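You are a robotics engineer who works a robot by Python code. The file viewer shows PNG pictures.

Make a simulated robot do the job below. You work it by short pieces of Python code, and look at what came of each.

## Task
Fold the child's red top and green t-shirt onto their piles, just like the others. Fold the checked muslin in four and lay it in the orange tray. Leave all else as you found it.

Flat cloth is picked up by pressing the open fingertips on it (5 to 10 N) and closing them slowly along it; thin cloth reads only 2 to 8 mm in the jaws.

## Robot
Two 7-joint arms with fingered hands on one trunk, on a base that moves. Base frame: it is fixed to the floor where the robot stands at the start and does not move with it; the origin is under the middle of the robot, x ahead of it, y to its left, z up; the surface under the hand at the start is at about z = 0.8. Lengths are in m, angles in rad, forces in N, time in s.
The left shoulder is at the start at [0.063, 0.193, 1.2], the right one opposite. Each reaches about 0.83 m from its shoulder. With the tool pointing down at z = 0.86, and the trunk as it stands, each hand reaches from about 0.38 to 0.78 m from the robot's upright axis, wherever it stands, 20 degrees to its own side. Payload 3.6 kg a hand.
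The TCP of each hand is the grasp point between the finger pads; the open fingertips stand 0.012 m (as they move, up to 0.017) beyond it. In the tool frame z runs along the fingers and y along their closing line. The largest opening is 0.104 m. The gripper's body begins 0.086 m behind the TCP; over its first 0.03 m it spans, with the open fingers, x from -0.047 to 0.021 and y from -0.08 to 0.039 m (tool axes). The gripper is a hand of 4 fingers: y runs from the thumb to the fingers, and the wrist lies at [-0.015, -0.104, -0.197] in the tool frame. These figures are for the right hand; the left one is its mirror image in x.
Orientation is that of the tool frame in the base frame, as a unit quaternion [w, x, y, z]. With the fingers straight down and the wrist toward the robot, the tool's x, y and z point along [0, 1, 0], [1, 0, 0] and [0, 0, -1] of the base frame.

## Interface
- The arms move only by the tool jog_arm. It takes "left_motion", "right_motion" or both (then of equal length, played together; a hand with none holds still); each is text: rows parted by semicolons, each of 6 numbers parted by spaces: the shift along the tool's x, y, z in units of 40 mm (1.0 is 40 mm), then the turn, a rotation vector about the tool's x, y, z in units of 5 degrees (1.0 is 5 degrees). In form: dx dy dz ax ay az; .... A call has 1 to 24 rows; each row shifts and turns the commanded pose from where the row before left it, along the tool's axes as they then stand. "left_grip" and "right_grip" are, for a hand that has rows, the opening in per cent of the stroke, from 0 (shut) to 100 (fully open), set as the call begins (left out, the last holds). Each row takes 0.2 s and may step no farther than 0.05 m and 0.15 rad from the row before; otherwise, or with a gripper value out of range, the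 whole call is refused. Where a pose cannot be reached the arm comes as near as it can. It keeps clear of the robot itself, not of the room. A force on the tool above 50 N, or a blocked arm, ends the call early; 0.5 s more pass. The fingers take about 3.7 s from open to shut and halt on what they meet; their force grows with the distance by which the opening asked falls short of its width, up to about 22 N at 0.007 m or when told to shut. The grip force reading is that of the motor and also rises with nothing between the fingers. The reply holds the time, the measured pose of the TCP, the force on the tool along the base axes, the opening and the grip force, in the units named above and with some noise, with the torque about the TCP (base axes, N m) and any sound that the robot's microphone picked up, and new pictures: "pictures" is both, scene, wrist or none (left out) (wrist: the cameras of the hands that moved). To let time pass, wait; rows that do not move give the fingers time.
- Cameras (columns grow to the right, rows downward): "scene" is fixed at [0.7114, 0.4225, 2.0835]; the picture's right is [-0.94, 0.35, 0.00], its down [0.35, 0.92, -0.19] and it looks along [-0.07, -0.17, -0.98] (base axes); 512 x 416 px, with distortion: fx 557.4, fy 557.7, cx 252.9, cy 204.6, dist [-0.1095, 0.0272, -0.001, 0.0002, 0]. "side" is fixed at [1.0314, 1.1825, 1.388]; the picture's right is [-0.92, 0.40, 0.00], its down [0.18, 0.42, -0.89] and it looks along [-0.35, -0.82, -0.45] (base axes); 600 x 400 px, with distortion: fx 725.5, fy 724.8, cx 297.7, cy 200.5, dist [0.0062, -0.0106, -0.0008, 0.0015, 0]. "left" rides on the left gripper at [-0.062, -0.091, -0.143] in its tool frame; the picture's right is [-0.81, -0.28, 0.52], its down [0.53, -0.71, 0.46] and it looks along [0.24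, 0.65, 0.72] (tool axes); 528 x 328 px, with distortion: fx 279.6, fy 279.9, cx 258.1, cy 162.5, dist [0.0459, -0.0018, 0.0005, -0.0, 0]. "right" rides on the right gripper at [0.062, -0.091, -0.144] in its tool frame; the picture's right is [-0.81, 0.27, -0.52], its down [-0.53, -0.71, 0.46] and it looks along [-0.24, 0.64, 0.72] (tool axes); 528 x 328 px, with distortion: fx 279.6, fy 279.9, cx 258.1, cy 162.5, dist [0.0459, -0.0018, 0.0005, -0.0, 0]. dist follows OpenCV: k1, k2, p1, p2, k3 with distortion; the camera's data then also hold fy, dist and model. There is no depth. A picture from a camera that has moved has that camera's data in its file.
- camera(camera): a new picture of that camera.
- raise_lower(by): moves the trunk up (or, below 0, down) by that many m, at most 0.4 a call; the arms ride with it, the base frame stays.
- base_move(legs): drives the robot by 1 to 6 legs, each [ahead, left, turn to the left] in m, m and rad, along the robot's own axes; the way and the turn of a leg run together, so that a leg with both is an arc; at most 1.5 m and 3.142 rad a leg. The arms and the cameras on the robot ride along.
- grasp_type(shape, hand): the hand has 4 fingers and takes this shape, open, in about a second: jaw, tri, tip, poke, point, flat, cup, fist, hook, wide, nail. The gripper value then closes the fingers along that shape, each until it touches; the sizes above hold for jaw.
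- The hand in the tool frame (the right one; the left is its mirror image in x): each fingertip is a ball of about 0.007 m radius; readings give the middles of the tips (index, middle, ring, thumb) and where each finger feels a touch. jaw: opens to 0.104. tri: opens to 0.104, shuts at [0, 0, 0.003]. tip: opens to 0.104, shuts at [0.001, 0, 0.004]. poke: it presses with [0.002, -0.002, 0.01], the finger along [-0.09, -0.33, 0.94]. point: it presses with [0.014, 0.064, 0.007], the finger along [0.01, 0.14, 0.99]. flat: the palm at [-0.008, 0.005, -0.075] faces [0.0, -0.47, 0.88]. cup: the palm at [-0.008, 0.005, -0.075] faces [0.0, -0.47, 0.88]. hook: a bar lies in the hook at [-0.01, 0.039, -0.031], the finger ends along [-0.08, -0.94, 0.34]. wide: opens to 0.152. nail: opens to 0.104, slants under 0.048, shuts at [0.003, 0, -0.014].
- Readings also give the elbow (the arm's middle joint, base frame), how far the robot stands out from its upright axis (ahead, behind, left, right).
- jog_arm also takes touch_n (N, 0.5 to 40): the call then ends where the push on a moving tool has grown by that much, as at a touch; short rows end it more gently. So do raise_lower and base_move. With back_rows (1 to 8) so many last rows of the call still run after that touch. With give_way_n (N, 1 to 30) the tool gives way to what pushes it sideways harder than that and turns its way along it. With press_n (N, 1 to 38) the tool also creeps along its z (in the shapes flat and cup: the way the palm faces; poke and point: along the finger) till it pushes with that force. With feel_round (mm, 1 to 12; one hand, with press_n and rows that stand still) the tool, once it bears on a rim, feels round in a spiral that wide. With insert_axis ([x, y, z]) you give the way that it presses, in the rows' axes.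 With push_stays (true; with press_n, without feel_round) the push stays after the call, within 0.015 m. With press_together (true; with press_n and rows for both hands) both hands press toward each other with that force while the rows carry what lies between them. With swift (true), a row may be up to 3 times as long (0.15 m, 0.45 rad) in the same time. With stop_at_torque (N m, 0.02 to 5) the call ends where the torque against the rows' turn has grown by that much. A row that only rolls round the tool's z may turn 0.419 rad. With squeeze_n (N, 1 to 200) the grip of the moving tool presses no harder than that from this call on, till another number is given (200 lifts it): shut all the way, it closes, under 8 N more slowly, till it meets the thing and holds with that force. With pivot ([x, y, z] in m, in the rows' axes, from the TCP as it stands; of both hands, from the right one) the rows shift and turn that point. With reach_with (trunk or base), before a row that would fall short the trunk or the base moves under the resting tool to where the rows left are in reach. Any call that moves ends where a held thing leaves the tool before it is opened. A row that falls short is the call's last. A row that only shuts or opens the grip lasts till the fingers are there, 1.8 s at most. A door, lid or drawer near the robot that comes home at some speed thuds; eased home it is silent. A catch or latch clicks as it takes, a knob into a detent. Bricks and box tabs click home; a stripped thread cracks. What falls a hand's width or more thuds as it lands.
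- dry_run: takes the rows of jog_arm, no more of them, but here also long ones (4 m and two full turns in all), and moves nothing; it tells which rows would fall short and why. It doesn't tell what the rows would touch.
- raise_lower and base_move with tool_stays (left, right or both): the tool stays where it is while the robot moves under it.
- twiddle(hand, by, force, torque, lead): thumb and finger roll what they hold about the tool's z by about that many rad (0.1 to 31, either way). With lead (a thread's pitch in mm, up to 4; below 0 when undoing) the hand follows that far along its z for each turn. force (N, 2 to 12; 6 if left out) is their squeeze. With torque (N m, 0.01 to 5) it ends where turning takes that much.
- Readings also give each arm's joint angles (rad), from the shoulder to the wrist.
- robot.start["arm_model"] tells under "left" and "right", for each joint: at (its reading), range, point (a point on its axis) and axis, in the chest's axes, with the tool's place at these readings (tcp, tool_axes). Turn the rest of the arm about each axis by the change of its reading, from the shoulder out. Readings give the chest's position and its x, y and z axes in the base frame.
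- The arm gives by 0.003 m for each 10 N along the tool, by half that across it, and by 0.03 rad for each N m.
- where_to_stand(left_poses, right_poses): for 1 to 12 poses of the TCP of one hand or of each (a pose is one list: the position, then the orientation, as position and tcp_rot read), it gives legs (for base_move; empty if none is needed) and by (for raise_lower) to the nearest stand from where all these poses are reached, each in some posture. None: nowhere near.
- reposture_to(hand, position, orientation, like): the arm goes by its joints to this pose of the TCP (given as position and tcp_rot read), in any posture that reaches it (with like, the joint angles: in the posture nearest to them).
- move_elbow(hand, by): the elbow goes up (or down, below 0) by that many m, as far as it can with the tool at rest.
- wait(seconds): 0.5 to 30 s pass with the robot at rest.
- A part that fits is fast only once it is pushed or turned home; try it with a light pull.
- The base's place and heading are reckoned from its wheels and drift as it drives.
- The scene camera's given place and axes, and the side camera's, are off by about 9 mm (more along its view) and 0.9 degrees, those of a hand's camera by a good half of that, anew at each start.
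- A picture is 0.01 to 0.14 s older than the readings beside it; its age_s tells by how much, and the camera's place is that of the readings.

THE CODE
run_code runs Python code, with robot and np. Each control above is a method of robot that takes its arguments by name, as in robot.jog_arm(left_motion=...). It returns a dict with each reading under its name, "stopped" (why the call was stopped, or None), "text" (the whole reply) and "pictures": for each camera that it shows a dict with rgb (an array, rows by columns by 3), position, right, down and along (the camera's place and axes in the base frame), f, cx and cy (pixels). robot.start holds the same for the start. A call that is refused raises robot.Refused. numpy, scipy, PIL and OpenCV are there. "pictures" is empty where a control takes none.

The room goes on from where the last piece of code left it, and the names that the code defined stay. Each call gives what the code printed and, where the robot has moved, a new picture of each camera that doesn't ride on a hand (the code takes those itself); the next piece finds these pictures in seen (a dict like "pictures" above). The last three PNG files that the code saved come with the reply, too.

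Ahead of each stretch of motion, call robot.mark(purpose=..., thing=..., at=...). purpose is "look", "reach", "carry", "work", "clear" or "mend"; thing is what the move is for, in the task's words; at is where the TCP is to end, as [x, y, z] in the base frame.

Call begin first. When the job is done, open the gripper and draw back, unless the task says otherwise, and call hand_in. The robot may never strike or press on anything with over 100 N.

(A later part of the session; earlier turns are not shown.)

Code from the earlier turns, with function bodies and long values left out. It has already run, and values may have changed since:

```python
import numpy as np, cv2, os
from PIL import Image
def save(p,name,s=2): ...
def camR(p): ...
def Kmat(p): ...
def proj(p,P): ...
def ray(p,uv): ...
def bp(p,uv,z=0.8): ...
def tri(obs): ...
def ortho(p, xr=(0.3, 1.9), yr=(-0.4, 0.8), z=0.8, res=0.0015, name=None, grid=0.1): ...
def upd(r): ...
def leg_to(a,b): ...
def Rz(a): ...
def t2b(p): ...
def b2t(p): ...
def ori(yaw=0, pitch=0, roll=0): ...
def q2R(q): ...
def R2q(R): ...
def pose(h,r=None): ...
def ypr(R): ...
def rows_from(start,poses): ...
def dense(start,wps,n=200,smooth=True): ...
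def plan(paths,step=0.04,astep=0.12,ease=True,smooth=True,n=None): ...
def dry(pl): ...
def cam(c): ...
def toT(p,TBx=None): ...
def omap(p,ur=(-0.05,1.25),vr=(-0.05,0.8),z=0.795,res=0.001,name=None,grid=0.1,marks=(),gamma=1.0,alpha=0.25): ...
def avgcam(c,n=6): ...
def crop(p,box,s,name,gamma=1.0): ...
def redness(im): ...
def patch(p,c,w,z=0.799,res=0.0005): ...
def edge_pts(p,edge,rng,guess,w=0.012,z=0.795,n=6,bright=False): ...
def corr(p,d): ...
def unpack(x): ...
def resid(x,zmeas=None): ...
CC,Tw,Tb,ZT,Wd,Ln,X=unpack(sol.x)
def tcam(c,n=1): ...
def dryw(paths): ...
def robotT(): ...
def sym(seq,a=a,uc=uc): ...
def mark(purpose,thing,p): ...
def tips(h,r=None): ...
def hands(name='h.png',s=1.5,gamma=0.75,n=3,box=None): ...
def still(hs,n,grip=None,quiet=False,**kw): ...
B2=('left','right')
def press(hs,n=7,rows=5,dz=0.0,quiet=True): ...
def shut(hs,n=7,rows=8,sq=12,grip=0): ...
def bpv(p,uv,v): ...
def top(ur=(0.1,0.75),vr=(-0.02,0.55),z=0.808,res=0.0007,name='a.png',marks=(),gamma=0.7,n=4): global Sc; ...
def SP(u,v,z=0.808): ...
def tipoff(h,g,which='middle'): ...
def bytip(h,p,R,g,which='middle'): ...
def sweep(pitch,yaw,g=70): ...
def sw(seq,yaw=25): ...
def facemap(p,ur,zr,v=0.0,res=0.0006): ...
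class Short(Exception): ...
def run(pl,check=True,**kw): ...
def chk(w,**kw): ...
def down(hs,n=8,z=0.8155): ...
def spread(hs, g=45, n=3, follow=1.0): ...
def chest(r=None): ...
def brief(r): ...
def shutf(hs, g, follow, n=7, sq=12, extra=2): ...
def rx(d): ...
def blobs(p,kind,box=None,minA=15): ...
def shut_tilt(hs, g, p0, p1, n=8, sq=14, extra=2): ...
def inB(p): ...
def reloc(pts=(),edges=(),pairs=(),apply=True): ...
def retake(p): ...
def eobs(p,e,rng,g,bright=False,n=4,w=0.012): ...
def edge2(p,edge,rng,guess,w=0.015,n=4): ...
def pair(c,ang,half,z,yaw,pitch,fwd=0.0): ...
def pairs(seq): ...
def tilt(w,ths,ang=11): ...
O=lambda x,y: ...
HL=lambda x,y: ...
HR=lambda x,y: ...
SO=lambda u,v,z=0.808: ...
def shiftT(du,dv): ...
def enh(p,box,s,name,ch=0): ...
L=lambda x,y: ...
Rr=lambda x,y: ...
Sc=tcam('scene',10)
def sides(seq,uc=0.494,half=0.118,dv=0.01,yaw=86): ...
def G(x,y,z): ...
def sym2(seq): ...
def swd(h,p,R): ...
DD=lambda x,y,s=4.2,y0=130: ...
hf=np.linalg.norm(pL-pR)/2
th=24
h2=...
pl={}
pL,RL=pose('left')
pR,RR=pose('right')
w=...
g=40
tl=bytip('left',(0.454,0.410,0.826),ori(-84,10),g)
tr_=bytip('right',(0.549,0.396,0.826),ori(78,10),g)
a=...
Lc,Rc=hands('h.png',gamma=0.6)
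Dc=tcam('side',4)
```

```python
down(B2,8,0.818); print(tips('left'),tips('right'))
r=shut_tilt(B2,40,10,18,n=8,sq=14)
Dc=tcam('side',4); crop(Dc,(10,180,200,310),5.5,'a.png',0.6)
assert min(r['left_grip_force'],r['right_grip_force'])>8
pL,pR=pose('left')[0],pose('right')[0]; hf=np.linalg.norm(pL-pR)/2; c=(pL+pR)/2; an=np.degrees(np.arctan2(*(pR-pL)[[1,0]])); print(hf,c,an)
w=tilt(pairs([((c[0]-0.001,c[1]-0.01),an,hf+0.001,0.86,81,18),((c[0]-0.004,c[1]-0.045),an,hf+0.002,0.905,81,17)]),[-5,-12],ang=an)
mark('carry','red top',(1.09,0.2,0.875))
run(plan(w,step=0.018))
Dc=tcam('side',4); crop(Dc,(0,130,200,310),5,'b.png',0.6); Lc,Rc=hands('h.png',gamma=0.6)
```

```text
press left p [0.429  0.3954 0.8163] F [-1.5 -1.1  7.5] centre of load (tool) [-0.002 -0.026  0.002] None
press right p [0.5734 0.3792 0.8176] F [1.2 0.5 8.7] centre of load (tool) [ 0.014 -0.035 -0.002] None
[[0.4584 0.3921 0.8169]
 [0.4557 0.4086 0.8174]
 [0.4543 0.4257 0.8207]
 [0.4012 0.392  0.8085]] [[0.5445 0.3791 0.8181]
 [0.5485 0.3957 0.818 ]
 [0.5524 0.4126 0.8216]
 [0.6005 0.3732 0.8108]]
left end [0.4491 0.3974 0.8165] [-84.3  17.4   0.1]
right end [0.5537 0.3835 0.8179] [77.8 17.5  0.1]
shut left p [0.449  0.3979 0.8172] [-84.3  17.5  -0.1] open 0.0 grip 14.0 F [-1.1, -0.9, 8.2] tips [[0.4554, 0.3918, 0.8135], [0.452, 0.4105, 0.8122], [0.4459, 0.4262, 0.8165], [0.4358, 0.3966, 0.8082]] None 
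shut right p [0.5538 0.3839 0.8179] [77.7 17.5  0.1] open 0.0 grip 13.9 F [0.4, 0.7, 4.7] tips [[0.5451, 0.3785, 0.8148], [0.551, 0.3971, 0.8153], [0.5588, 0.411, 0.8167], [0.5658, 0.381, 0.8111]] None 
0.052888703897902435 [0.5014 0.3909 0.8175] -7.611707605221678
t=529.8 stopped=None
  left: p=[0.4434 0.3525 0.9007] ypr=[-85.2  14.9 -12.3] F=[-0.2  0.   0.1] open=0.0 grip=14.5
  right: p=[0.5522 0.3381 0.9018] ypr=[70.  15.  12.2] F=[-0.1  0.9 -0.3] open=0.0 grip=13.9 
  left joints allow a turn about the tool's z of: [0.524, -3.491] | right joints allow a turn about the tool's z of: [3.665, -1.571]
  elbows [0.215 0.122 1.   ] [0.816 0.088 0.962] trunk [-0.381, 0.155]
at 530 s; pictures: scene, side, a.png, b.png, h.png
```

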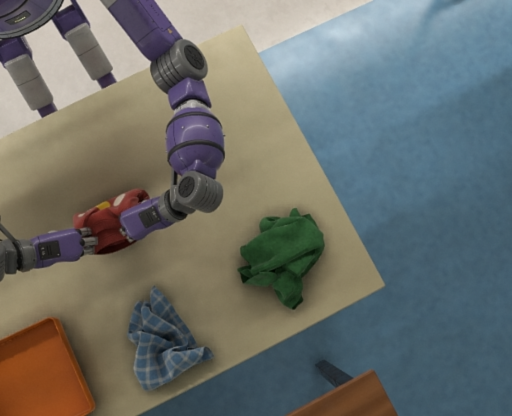

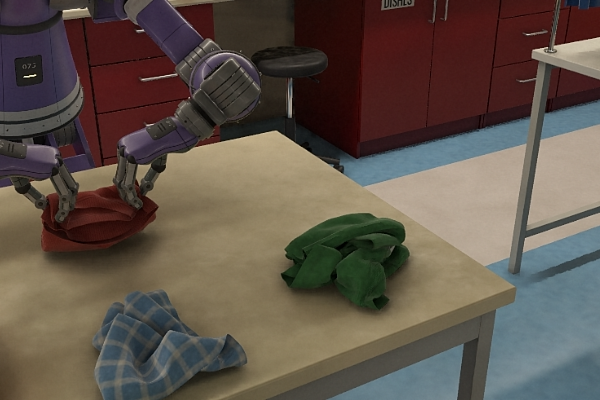

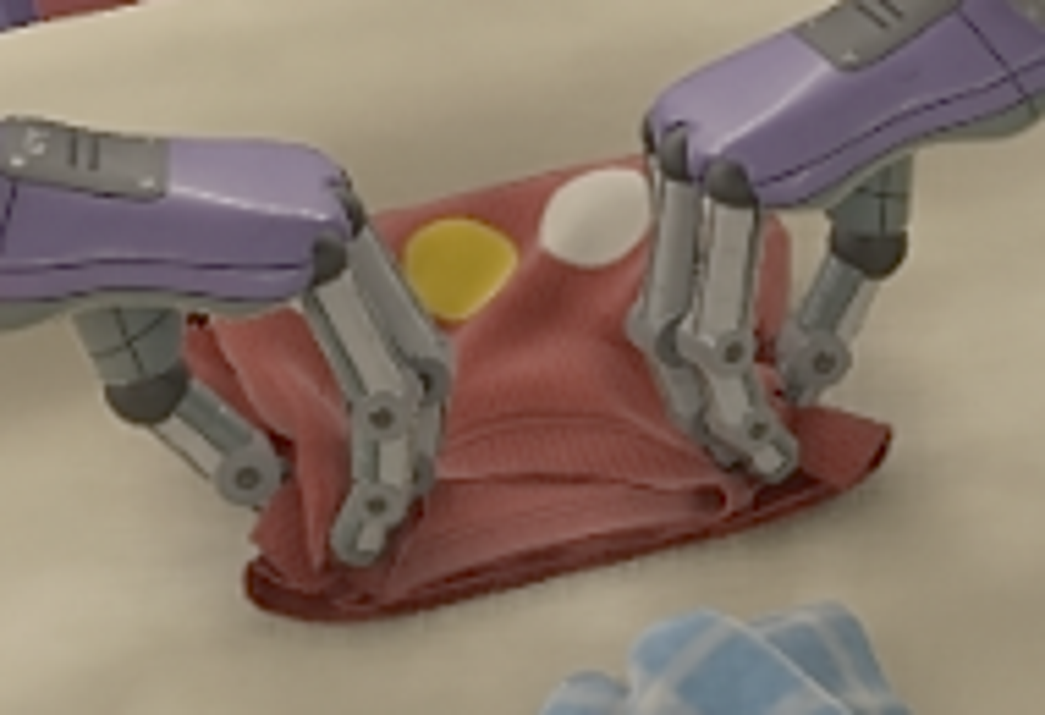

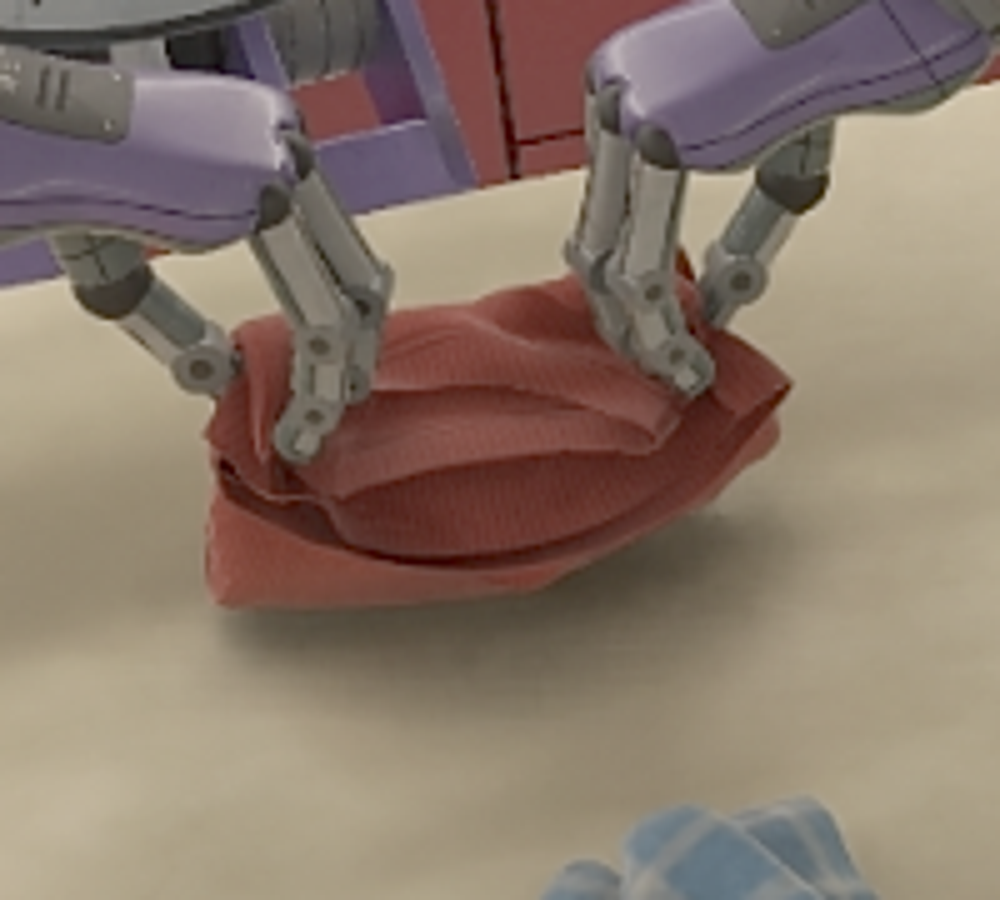

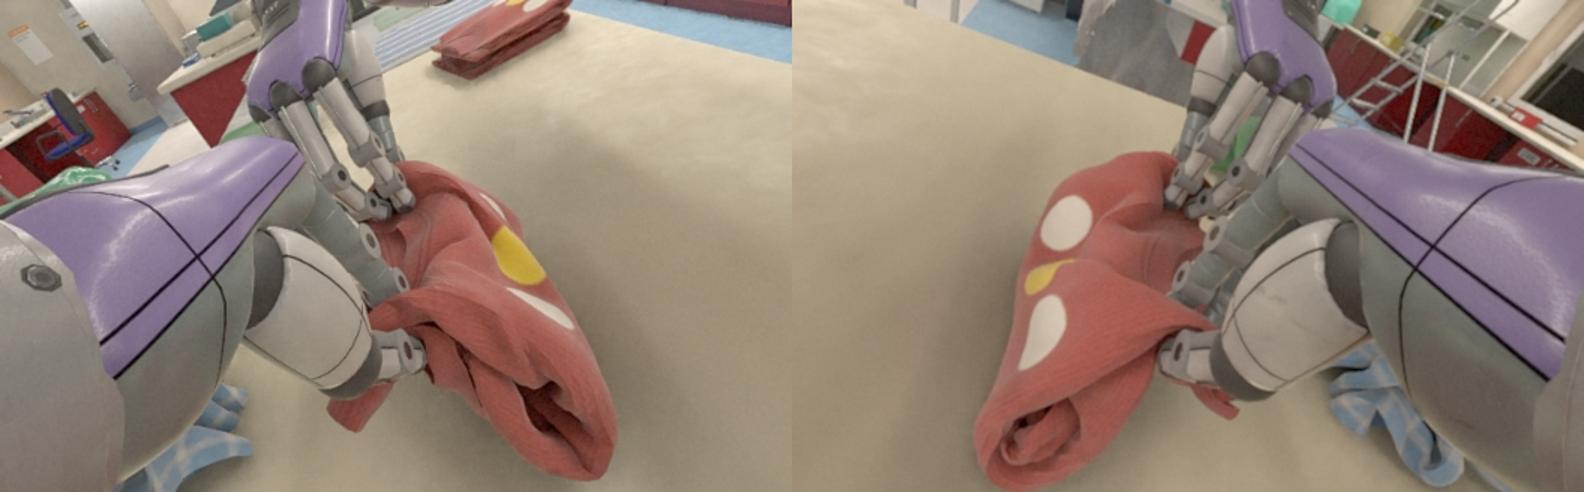

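```python
w=tilt(pairs([((0.499,0.31),0,hf+0.003,0.925,81,17),((0.505,0.27),9,hf+0.003,0.935,81,17)]),[-15,-16],ang=5)
run(plan(w,step=0.02),quiet=True)
r=upd(robot.raise_lower(by=0.10)); brief(r)
Dc=tcam('side',4); crop(Dc,(0,60,200,260),4.5,'b.png',0.6)
r=upd(robot.base_move(legs=[[-0.10,-0.505,0]])); brief(r); print(robotT())
Lc,Rc=hands('h.png',gamma=0.6)
```

```text
t=533.6 stopped=None
  left: p=[0.4494 0.2617 1.034 ] ypr=[-67.8  12.9 -16. ] F=[-0.2  0.3  0.2] open=0.0 grip=13.8
  right: p=[0.5594 0.2796 1.033 ] ypr=[85.6 14.8 16.8] F=[-0.1  0.7  0. ] open=0.0 grip=13.9
  elbows [0.161 0.042 1.072] [0.793 0.081 1.083] trunk [-0.481, 0.055]
t=539.0 stopped=None
  left: p=[0.9505 0.1849 1.0351] ypr=[-67.7  13.  -15.8] F=[-0.   0.3  0.1] open=0.0 grip=14.5
  right: p=[1.0609 0.2025 1.0348] ypr=[85.8 14.7 16.7] F=[-0.3  0.7 -0.3] open=0.0 grip=13.8
  elbows [ 0.663 -0.035  1.072] [1.294 0.005 1.084] trunk [-0.481, 0.055]
(array([ 0.9921, -0.2817]), np.float64(2.871316249588361))
at 539 s; pictures: scene, side, b.png, h.png
```

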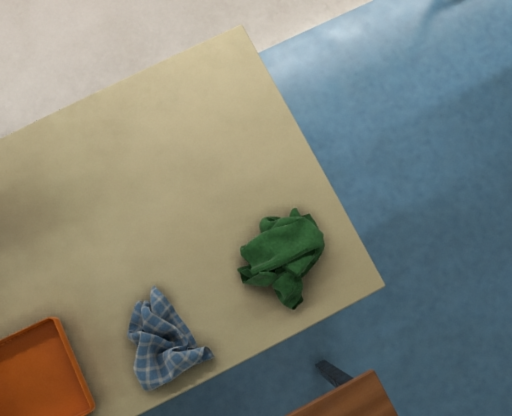

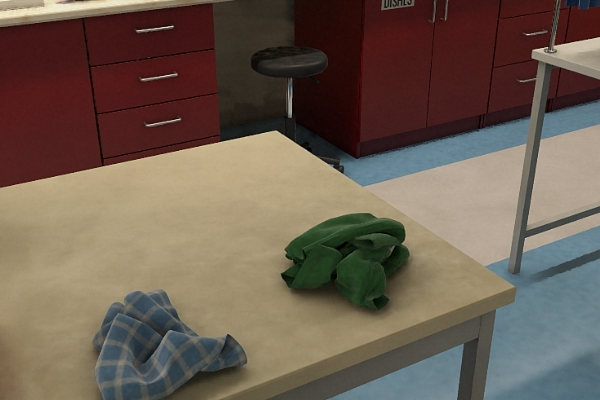

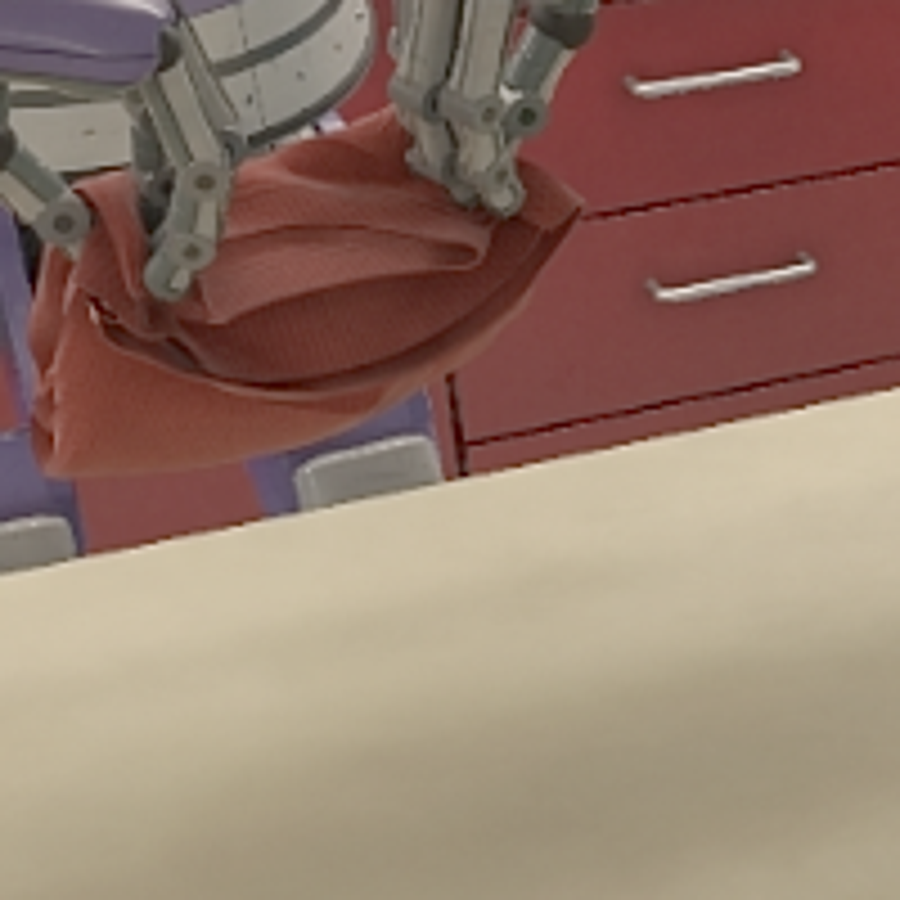

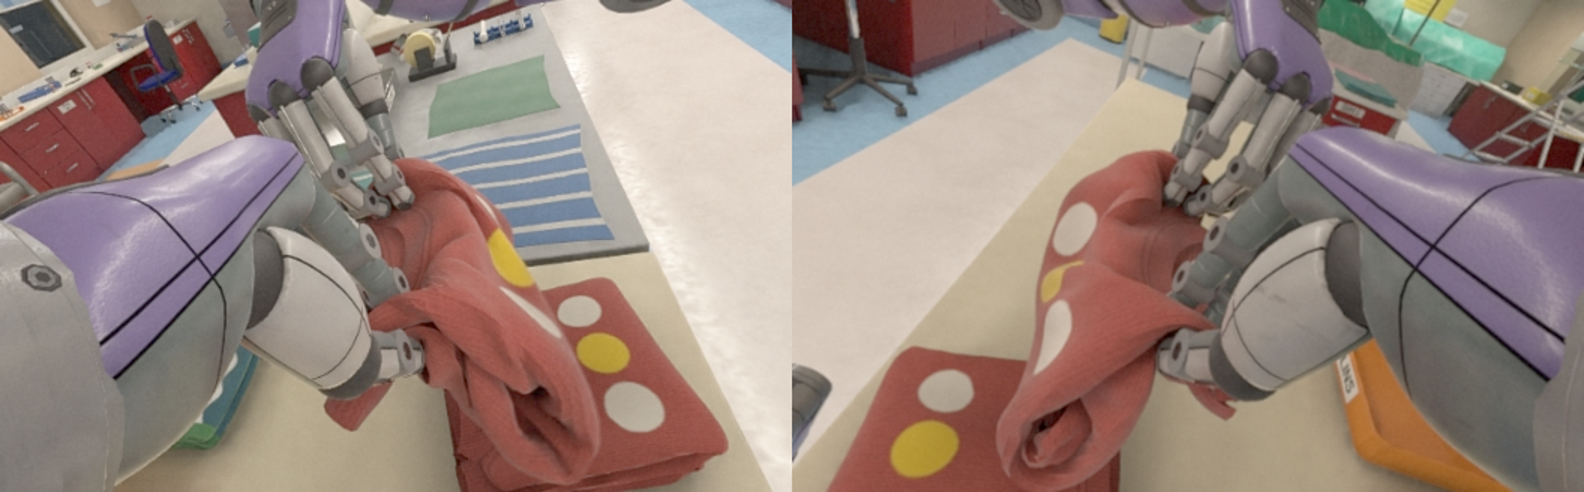

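```python
print('pile yellow',tri([HL(603,353),HR(924,448)]),'pile white L',tri([HL(634,407),HR(945,390)]))
print('pile near-left corner',tri([HL(727,447),HR(905,349)]))
print('packet yellow',tri([HL(517,258),HR(1056,280)]))
for z in (0.845,0.85): print(z,[np.round(bp(*HL(*q),z),3) for q in [(603,353),(634,407),(579,311),(727,447),(609,279)]])
e1=edge2(Lc,'F',(1.02,1.18),0.0,n=4); e2=edge2(Rc,'F',(0.3,0.9),0.0,w=0.025,n=5); e3=edge2(Lc,'R',(0.015,0.06),Ln,w=0.02,n=2); e4=edge2(Rc,'L',(0.02,0.08),0,w=0.05,n=2)
print(Lc['position'],Rc['position'])
for z in (0.92,0.94,0.96): print(z,'fold ends',bp(*HL(585,482),z),bp(*HR(1020,490),z))
```

```text
pile yellow (array([1.058 , 0.0856, 0.8474]), [np.float64(0.001029834665997614), np.float64(0.0010298346659977017)]) pile white L (array([1.0155, 0.0741, 0.8427]), [np.float64(0.0013344413897176824), np.float64(0.00133444138971768)])
pile near-left corner (array([0.9915, 0.0288, 0.8388]), [np.float64(0.0011561329030406891), np.float64(0.0011561329030406373)])
packet yellow (array([1.0241, 0.1348, 0.995 ]), [np.float64(0.0005778233850326369), np.float64(0.000577823385032659)])
0.845 [array([1.059, 0.086, 0.845]), array([1.014, 0.076, 0.845]), array([1.104, 0.097, 0.845]), array([0.988, 0.032, 0.845]), array([1.138, 0.066, 0.845])]
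0.85 [array([1.056, 0.087, 0.85 ]), array([1.011, 0.076, 0.85 ]), array([1.099, 0.097, 0.85 ]), array([0.986, 0.033, 0.85 ]), array([1.134, 0.067, 0.85 ])]
F [0.0065, 0.0075, 0.0085, 0.01]
F [-0.0015, -0.0015, -0.0005, 0.0005, 0.0035]
R [1.2138, 1.2128]
L [0.0305, 0.0285]
[0.8394 0.1215 1.1717] [1.1883 0.171  1.1617]
0.92 fold ends [0.9341 0.1177 0.92  ] [1.0946 0.1564 0.92  ]
0.94 fold ends [0.9266 0.118  0.94  ] [1.1024 0.1576 0.94  ]
0.96 fold ends [0.919  0.1183 0.96  ] [1.1101 0.1589 0.96  ]
at 539 s; pictures: none, as the robot has not moved
```

```python
E=np.array([1.065,0.044]); nn=np.array([-np.sin(np.radians(12.5)),np.cos(np.radians(12.5))]); hf2=hf+0.003
seq=[(0.075,1.0,-16),(0.05,0.965,-16),(0.06,0.944,-16),(0.087,0.923,-13),(0.110,0.898,-8),(0.121,0.878,-2)]
w=tilt(pairs([(E+d*nn,11,hf2,z,81,17) for d,z,t in seq]),[t for d,z,t in seq],ang=11)
print(chk(w,step=0.016))
mark('carry','red top',w['right'][-1][0])
run(plan(w,step=0.016))
Lc,Rc=hands('h.png',gamma=0.6)
```

```text
every row is in reach
t=543.2 stopped=None
  left: p=[0.9843 0.1515 0.8778] ypr=[-69.7  16.5  -2. ] F=[-0.2 -0.3  0.8] open=0.0 grip=14.0
  right: p=[1.0941 0.173  0.8782] ypr=[91.4 16.6  2.2] F=[0.  0.1 0.6] open=0.0 grip=14.1 
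  left joints allow a turn about the tool's z of: [2.793, -1.745] | right joints allow a turn about the tool's z of: [2.967, -2.094]
  elbows [ 0.665 -0.117  1.005] [ 1.32  -0.081  1.019] trunk [-0.481, 0.055]
at 543 s; pictures: scene, side, h.png
```

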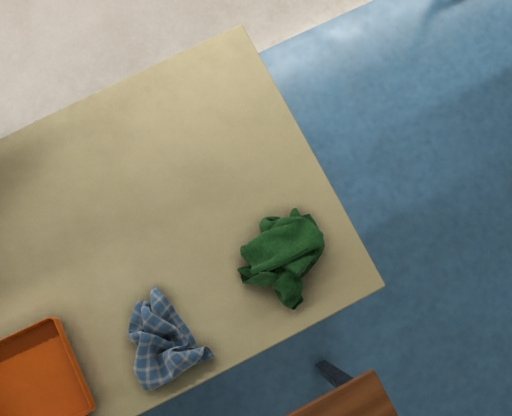

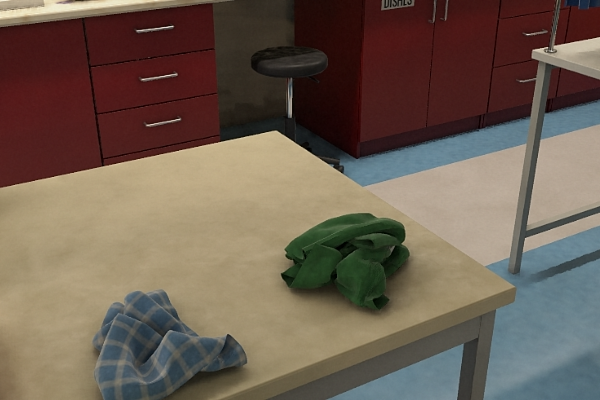

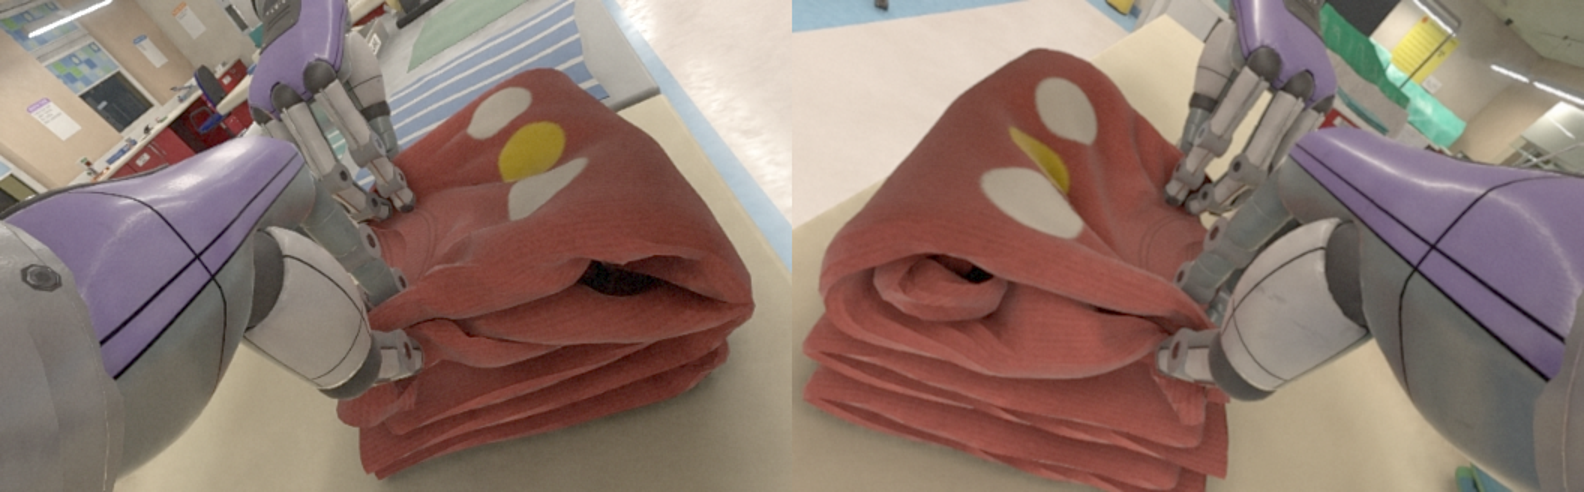

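```python
print('packet yellow',tri([HL(531,152),HR(1038,160)]))
print('pile L near',bp(*HL(728,345),0.835),bp(*HL(722,365),0.815),'far L',bp(*HL(362,430),0.83),bp(*HL(376,478),0.803))
print('pile R near',bp(*HR(803,350),0.835),bp(*HR(805,398),0.812),'far R',bp(*HR(1226,475),0.82),bp(*HR(1203,492),0.805))
for z in (0.855,0.865): print(z,'ear L',bp(*HL(753,305),z),'ear R',bp(*HR(820,290),z),'hem L',bp(*HL(338,415),z),'hem R',bp(*HR(1200,425),z))
```

```text
packet yellow (array([1.0617, 0.0828, 0.8857]), [np.float64(0.0006333016291933931), np.float64(0.0006333016291933484)])
pile L near [0.9791 0.0404 0.835 ] [0.9835 0.043  0.815 ] far L [0.9623 0.1975 0.83  ] [0.9498 0.2041 0.803 ]
pile R near [1.1478 0.063  0.835 ] [1.1498 0.0679 0.812 ] far R [1.1099 0.2357 0.82  ] [1.1138 0.2328 0.805 ]
0.855 ear L [0.9792 0.032  0.855 ] ear R [1.1403 0.0594 0.855 ] hem L [0.958  0.1925 0.855 ] hem R [1.1193 0.1971 0.855 ]
0.865 ear L [0.9722 0.0335 0.865 ] ear R [1.1466 0.0635 0.865 ] hem L [0.9524 0.1828 0.865 ] hem R [1.1271 0.1912 0.865 ]
at 543 s; pictures: none, as the robot has not moved
```

```python
mark('clear','red top',(1.16,0.22,0.96))
pl={}
for h in B2:
    p,R=pose(h); y=R.apply([0,1,0]); y[2]=0; y/=np.linalg.norm(y)
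    pl[h]=[(p-y*0.016*i/7+np.array([-0.0004,0.002,-0.002])*i/7,R) for i in range(1,8)]
run(pl,grip={'left':38,'right':38},quiet=True)
pL,RL=pose('left'); pR,RR=pose('right')
w={'left':[(pL+[-0.006,0,0.04],RL),((0.905,0.18,0.955),ori(-70,6))],'right':[(pR+[0.006,0,0.04],RR),((1.16,0.235,0.96),ori(88,4))]}
print(chk(w)); run(plan(w,step=0.025))
Lc,Rc=hands('h.png',gamma=0.6)
```

```text
every row is in reach
t=547.1 stopped=None
  left: p=[0.9044 0.1802 0.9548] ypr=[-69.9   6.1   0.1] F=[-0.1  0.   0.1] open=0.0394 grip=0.0
  right: p=[1.1605 0.2341 0.9605] ypr=[88.   4.1  0.1] F=[ 0.1  0.5 -0.2] open=0.0408 grip=0.1 
  left joints allow a turn about the tool's z of: [2.793, -2.269] | right joints allow a turn about the tool's z of: [3.142, -2.094]
  elbows [ 0.628 -0.079  1.057] [ 1.338 -0.028  1.076] trunk [-0.481, 0.055]
at 547 s; pictures: scene, side, h.png
```

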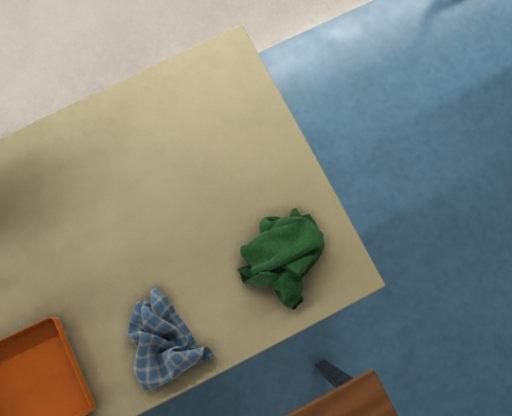

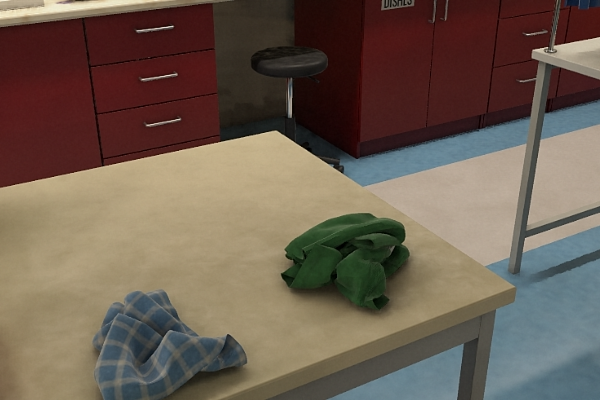

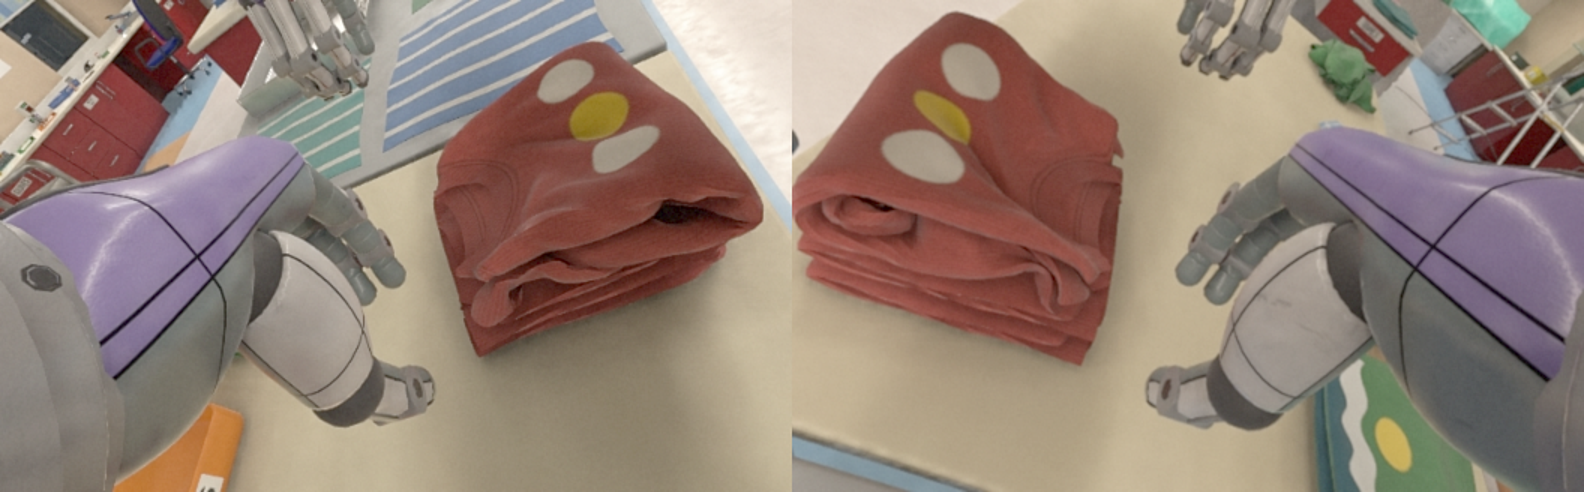

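```python
def bypalm(h,P,yaw,pitch=28):
    R=ori(yaw,pitch); s=1 if h=='right' else -1
    return (np.array(P,float)-R.apply([-0.008*s,0.005,-0.075]),R)
for yaw in (100,85,70):
    d=np.array([-np.sin(np.radians(yaw)),np.cos(np.radians(yaw)),0]); P=np.array([1.058,0.082,0])-0.06*d
    w={'right':[bypalm('right',P+[0,0.02,0.97],yaw),bypalm('right',P+[0,0,0.905],yaw),bypalm('right',P+[0,0,0.865],yaw)]}
    print(yaw,w['right'][-1][0],chk(w))
print('yellow',tri([HL(599,116),HR(942,117)]),'whiteL',tri([HL(626,149),HR(970,70)]),'whiteR',tri([HL(565,81),HR(922,157)]))
```

```text
100 [1.0881 0.0792 0.7964] every row is in reach
85 [1.0864 0.0715 0.7964] every row is in reach
70 [1.0827 0.0645 0.7964] every row is in reach
yellow (array([1.0629, 0.0796, 0.8864]), [np.float64(3.45285044840429e-05), np.float64(3.452850448405051e-05)]) whiteL (array([1.0206, 0.0722, 0.8931]), [np.float64(0.0005509283428579614), np.float64(0.0005509283428579412)]) whiteR (array([1.1023, 0.0919, 0.8939]), [np.float64(0.0005266356683433426), np.float64(0.0005266356683433306)])
at 547 s; pictures: scene, side
```

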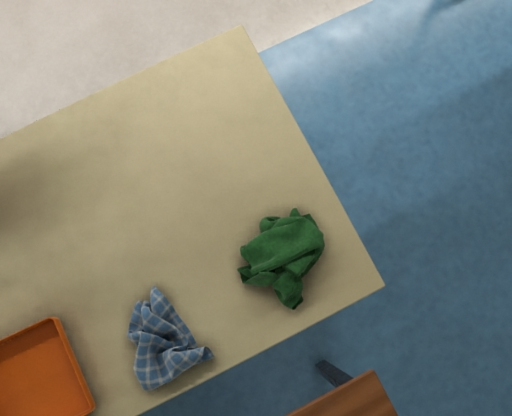

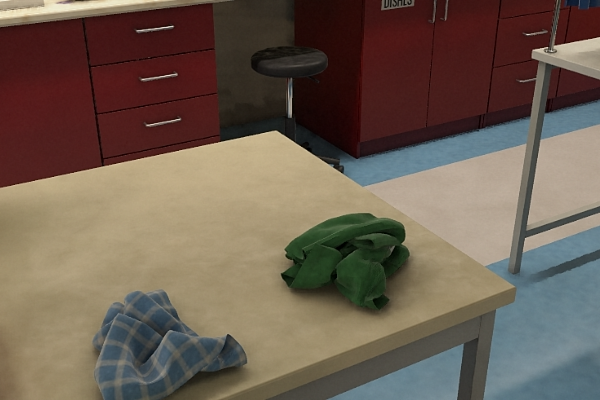

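```python
mark('work','red top',(1.088,0.079,0.80))
r=upd(robot.grasp_type(shape='flat',hand='right')); print(r['right_fingertips'],r['right_shape'])
yaw=100; d=np.array([-np.sin(np.radians(yaw)),np.cos(np.radians(yaw)),0]); P=np.array([1.058,0.084,0])-0.062*d
t1=bypalm('right',P+[0,0,0.91],yaw); print('tips there',t1[0]+t1[1].apply(np.array(r['right_fingertips'])))
w={'right':[bypalm('right',P+[0.03,0.05,0.975],94,20),t1]}
print(chk(w)); run(plan(w,step=0.03))
Lc,Rc=hands('h.png',gamma=0.6)
```

```text
[[0.0131, 0.0933, -0.0209], [-0.0114, 0.1006, -0.0127], [-0.0323, 0.0934, -0.0201], [0.046, 0.0531, -0.0458]] flat
tips there [[1.0209 0.056  0.9037]
 [1.0065 0.0784 0.8999]
 [1.0126 0.1007 0.903 ]
 [1.0731 0.0318 0.9068]]
every row is in reach
t=550.1 stopped=None
  left: p=[0.9048 0.1803 0.9548] ypr=[-69.9   6.1   0.1] F=[0.  0.  0.2] open=0.0394 grip=0.2
  right: p=[1.0888 0.0821 0.8401] ypr=[99.9 27.9 -0.4] F=[0.3 0.4 0.1] open=0.0961 grip=0.1 
  right joints allow a turn about the tool's z of: [2.443, -2.094]
  elbows [ 0.628 -0.079  1.057] [ 1.332 -0.154  0.992] trunk [-0.481, 0.055]
at 550 s; pictures: scene, side, h.png
```

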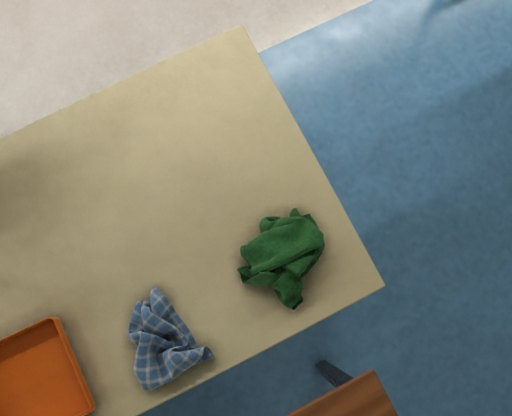

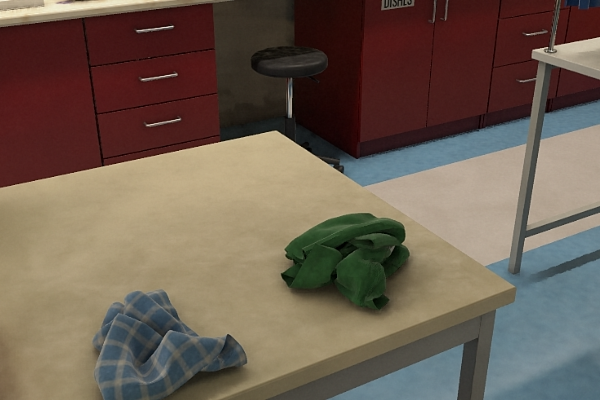

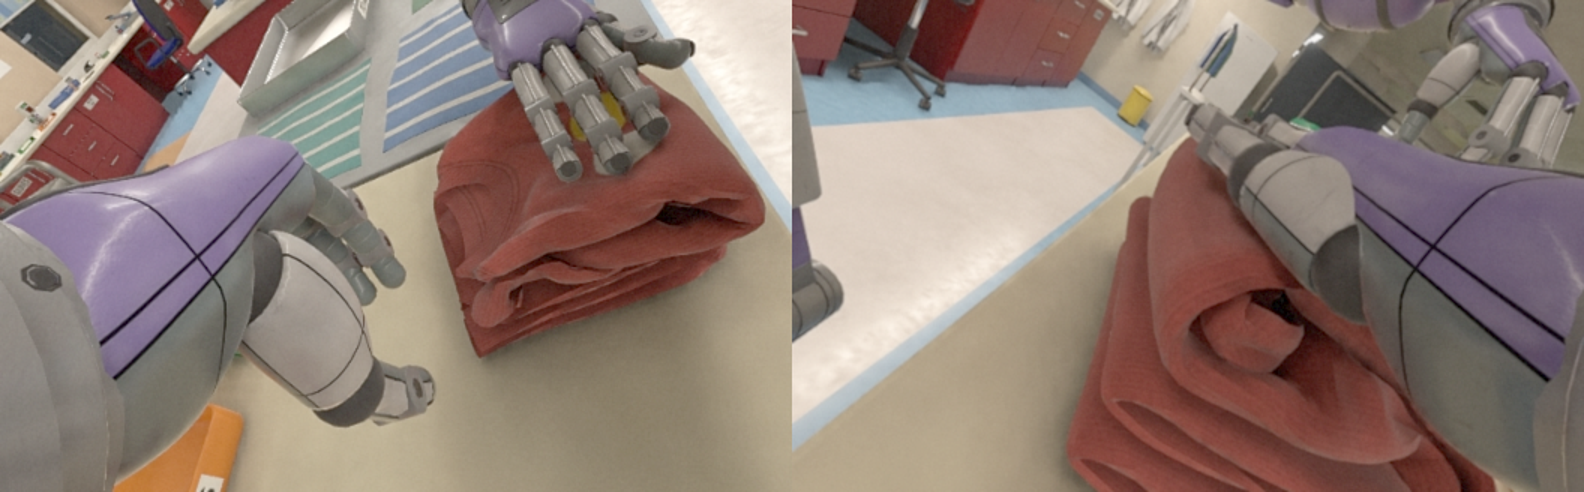

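```python
p,R=pose('right')
pl=[(p-np.array([0,0,0.004*i]),R) for i in range(1,5)]; pl+=[pl[-1]]*6
r=upd(robot.jog_arm(right_motion=rows_from(pose('right'),pl),press_n=8)); brief(r); print(tips('right'))
Lc,Rc=hands('a.png',gamma=0.6)
p,R=pose('right')
mark('clear','red top',(1.13,0.17,0.93))
run(plan({'right':[(p+[0,0,0.05],R),((1.13,0.17,0.955),ori(80,14))]},step=0.025))
Lc,Rc=hands('h.png',gamma=0.6)
```

```text
t=553.9 stopped=None
  left: p=[0.9047 0.18   0.9547] ypr=[-69.9   6.2  -0. ] F=[0.  0.  0.1] open=0.0394 grip=0.1
  right: p=[1.0897 0.0833 0.8095] ypr=[99.7 28.  -0.3] F=[0.5 0.7 5.5] open=0.0 grip=0.1 
  right joints allow a turn about the tool's z of: [2.269, -1.92]
  elbows [ 0.628 -0.079  1.056] [ 1.322 -0.151  0.988] trunk [-0.481, 0.055]
[[1.018  0.0586 0.8769]
 [1.0049 0.0791 0.8769]
 [1.0094 0.103  0.8775]
 [1.068  0.0387 0.8776]]
t=556.3 stopped=None
  left: p=[0.9048 0.1804 0.9547] ypr=[-69.9   6.2  -0. ] F=[0.  0.  0.1] open=0.0394 grip=0.1
  right: p=[1.1298 0.1693 0.9531] ypr=[80.1 13.9  0.4] F=[ 0.2  0.7 -0.1] open=0.0 grip=0.1 
  right joints allow a turn about the tool's z of: [2.094, -2.618]
  elbows [ 0.628 -0.079  1.057] [ 1.363 -0.104  1.035] trunk [-0.481, 0.055]
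at 556 s; pictures: scene, side, a.png, h.png
```

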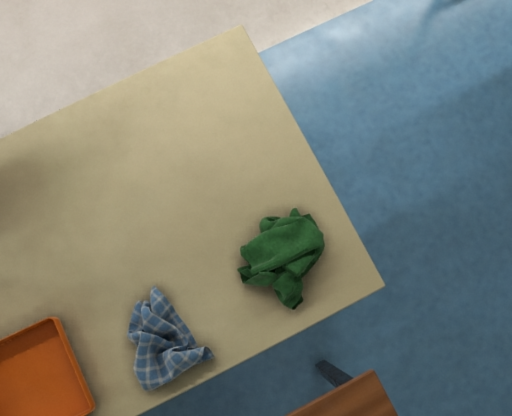

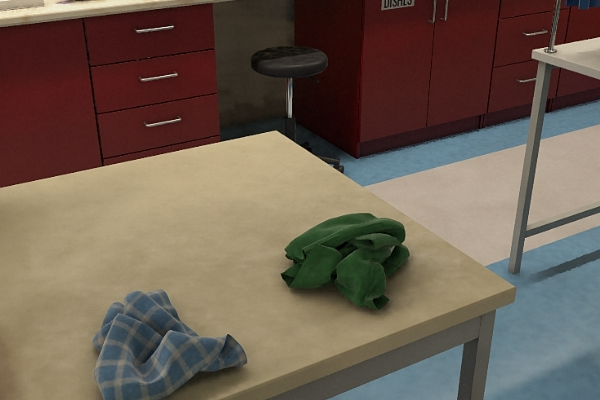

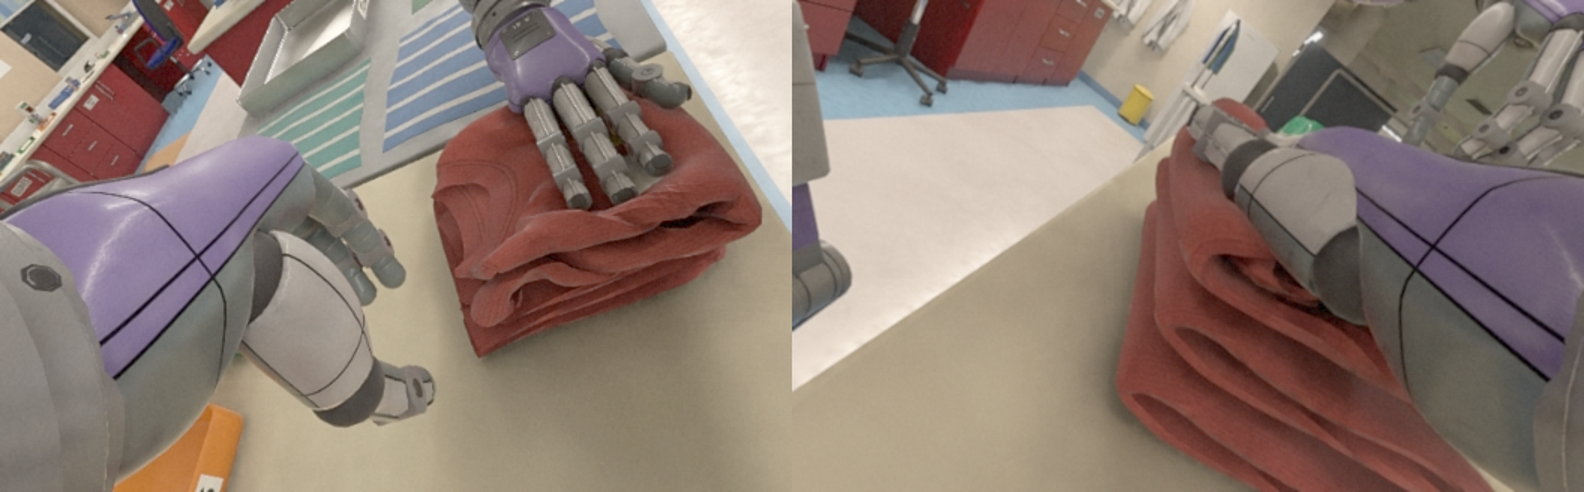

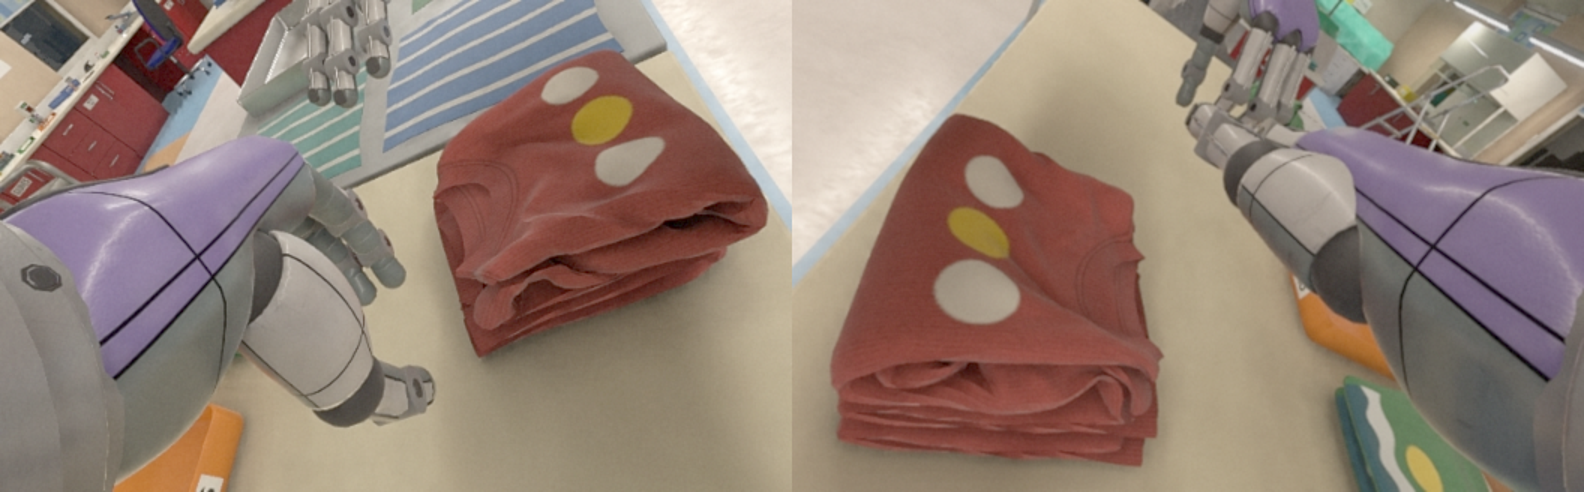

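```python
print('dots',tri([HL(602,120),HR(978,233)]),tri([HL(630,162),HR(994,181)]),tri([HL(570,86),HR(977,291)]))
mark('reach','green t-shirt',(1.17,0.33,1.04))
r=upd(robot.grasp_type(shape='jaw',hand='right'))
w={'left':[((0.90,0.26,1.01),ori(-35,4)),((0.90,0.345,1.04),ori(0,2))],'right':[((1.16,0.25,1.01),ori(40,6)),((1.19,0.36,1.04),ori(-5,2))]}
print(chk(w)); run(plan(w,step=0.04),grip={'left':45,'right':45})
Lc,Rc=hands('h.png',gamma=0.7,n=8)
```

```text
dots (array([1.063 , 0.0781, 0.8824]), [np.float64(0.0004892115826237698), np.float64(0.0004892115826237754)]) (array([1.0186, 0.0719, 0.8839]), [np.float64(0.000561146419782026), np.float64(0.0005611464197820211)]) (array([1.1032, 0.0901, 0.8875]), [np.float64(0.0002545978587701669), np.float64(0.00025459785877016405)])
every row is in reach
t=560.5 stopped=None
  left: p=[0.9006 0.3451 1.0396] ypr=[0.1 2.  0.4] F=[ 0.2 -0.   0. ] open=0.0462 grip=0.0
  right: p=[1.1905 0.3593 1.0409] ypr=[-5.1  2.2 -0.1] F=[0.2 0.3 0.2] open=0.0456 grip=0.1 
  left joints allow a turn about the tool's z of: [1.396, -1.396] | right joints allow a turn about the tool's z of: [1.571, -1.571]
  elbows [0.733 0.02  1.112] [1.292 0.013 1.094] trunk [-0.481, 0.055]
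at 561 s; pictures: scene, side, h.png
```

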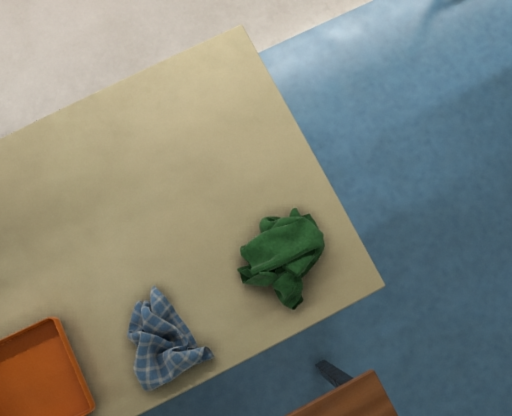

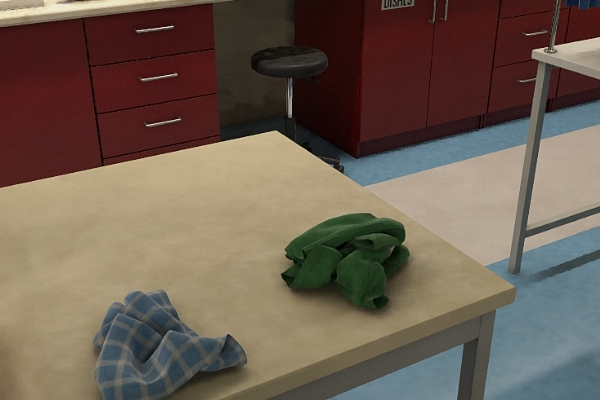

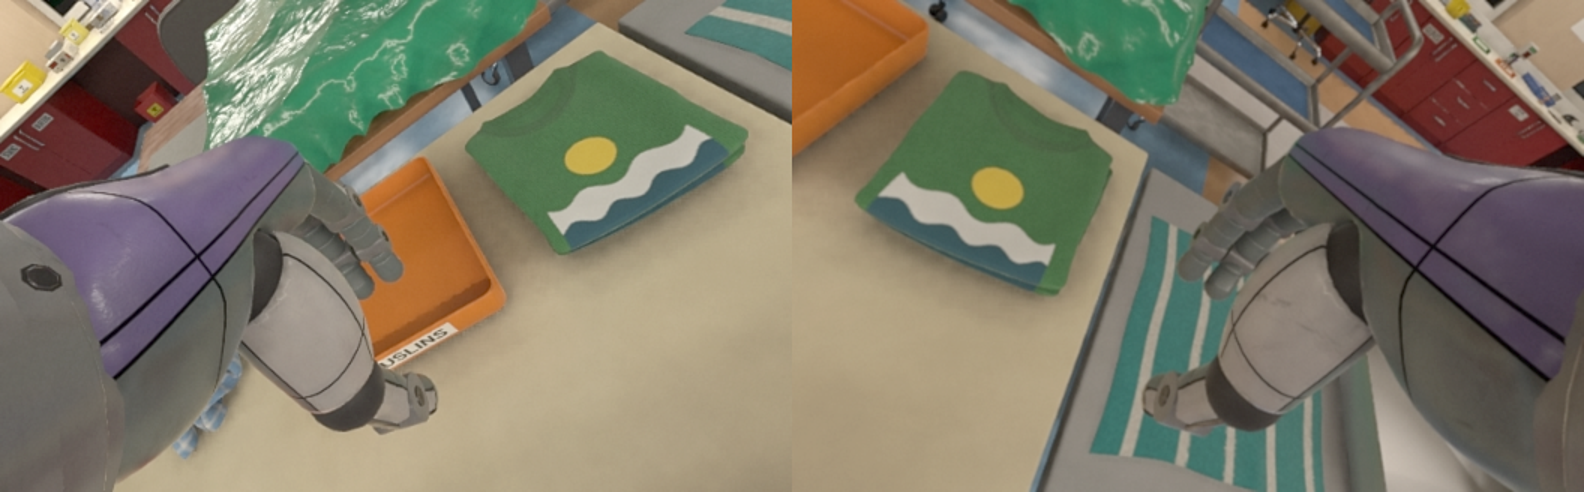

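```python
GL,GR=Lc,Rc
print('sun',tri([HL(590,156),HR(997,187)]),'wave ends',tri([HL(548,213),HR(902,172)]),tri([HL(687,125),HR(1055,245)]))
print('corners',tri([HL(467,146),HR(961,72)]),tri([HL(600,52),HR(1111,157)]),tri([HL(562,250),HR(856,200)]),tri([HL(747,132),HR(1062,288)]))
e1=edge2(Rc,'R',(0.35,0.7),Ln+0.005,w=0.02,n=5); e2=edge2(Rc,'K',(1.0,1.19),Wd+0.005,w=0.025,n=4); e3=edge2(Lc,'R',(0.5,0.7),Ln+0.005,w=0.02,n=3)
a=omap(Lc,ur=(0.94,1.24),vr=(0.42,0.74),z=0.828,res=0.0005,grid=0.05,gamma=0.7,alpha=0.15)
b=omap(Rc,ur=(0.94,1.24),vr=(0.42,0.74),z=0.828,res=0.0005,grid=0.05,gamma=0.7,alpha=0.15)
Image.fromarray(np.concatenate([a,b],1)).save('c.png')
crop(Lc,(290,20,510,180),5,'a.png',0.6); crop(Rc,(30,35,230,210),5,'b.png',0.6)
```

```text
sun (array([1.0708, 0.5435, 0.8239]), [np.float64(0.0008901149449567333), np.float64(0.0008901149449566242)]) wave ends (array([1.0054, 0.5051, 0.8308]), [np.float64(0.0010712292847245538), np.float64(0.0010712292847245561)]) (array([1.1433, 0.5117, 0.8274]), [np.float64(0.00030765945510995325), np.float64(0.0003076594551099006)])
corners (array([0.9795, 0.6543, 0.829 ]), [np.float64(0.00011591824518149491), np.float64(0.0001159182451814239)]) (array([1.1565, 0.6663, 0.824 ]), [np.float64(0.0014106073414613916), np.float64(0.001410607341461403)]) (array([0.9953, 0.4644, 0.8275]), [np.float64(0.0015923837010447413), np.float64(0.00159238370104471)]) (array([1.167 , 0.4767, 0.8221]), [np.float64(0.0008672665904492484), np.float64(0.0008672665904493327)])
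R [1.2143, 1.2083, 1.2073, 1.2058, 1.2043]
K [0.7404, 0.7409, 0.7424, 0.7429]
R [1.2018, 1.1998, 1.1983]
at 561 s; pictures: c.png, a.png, b.png
```

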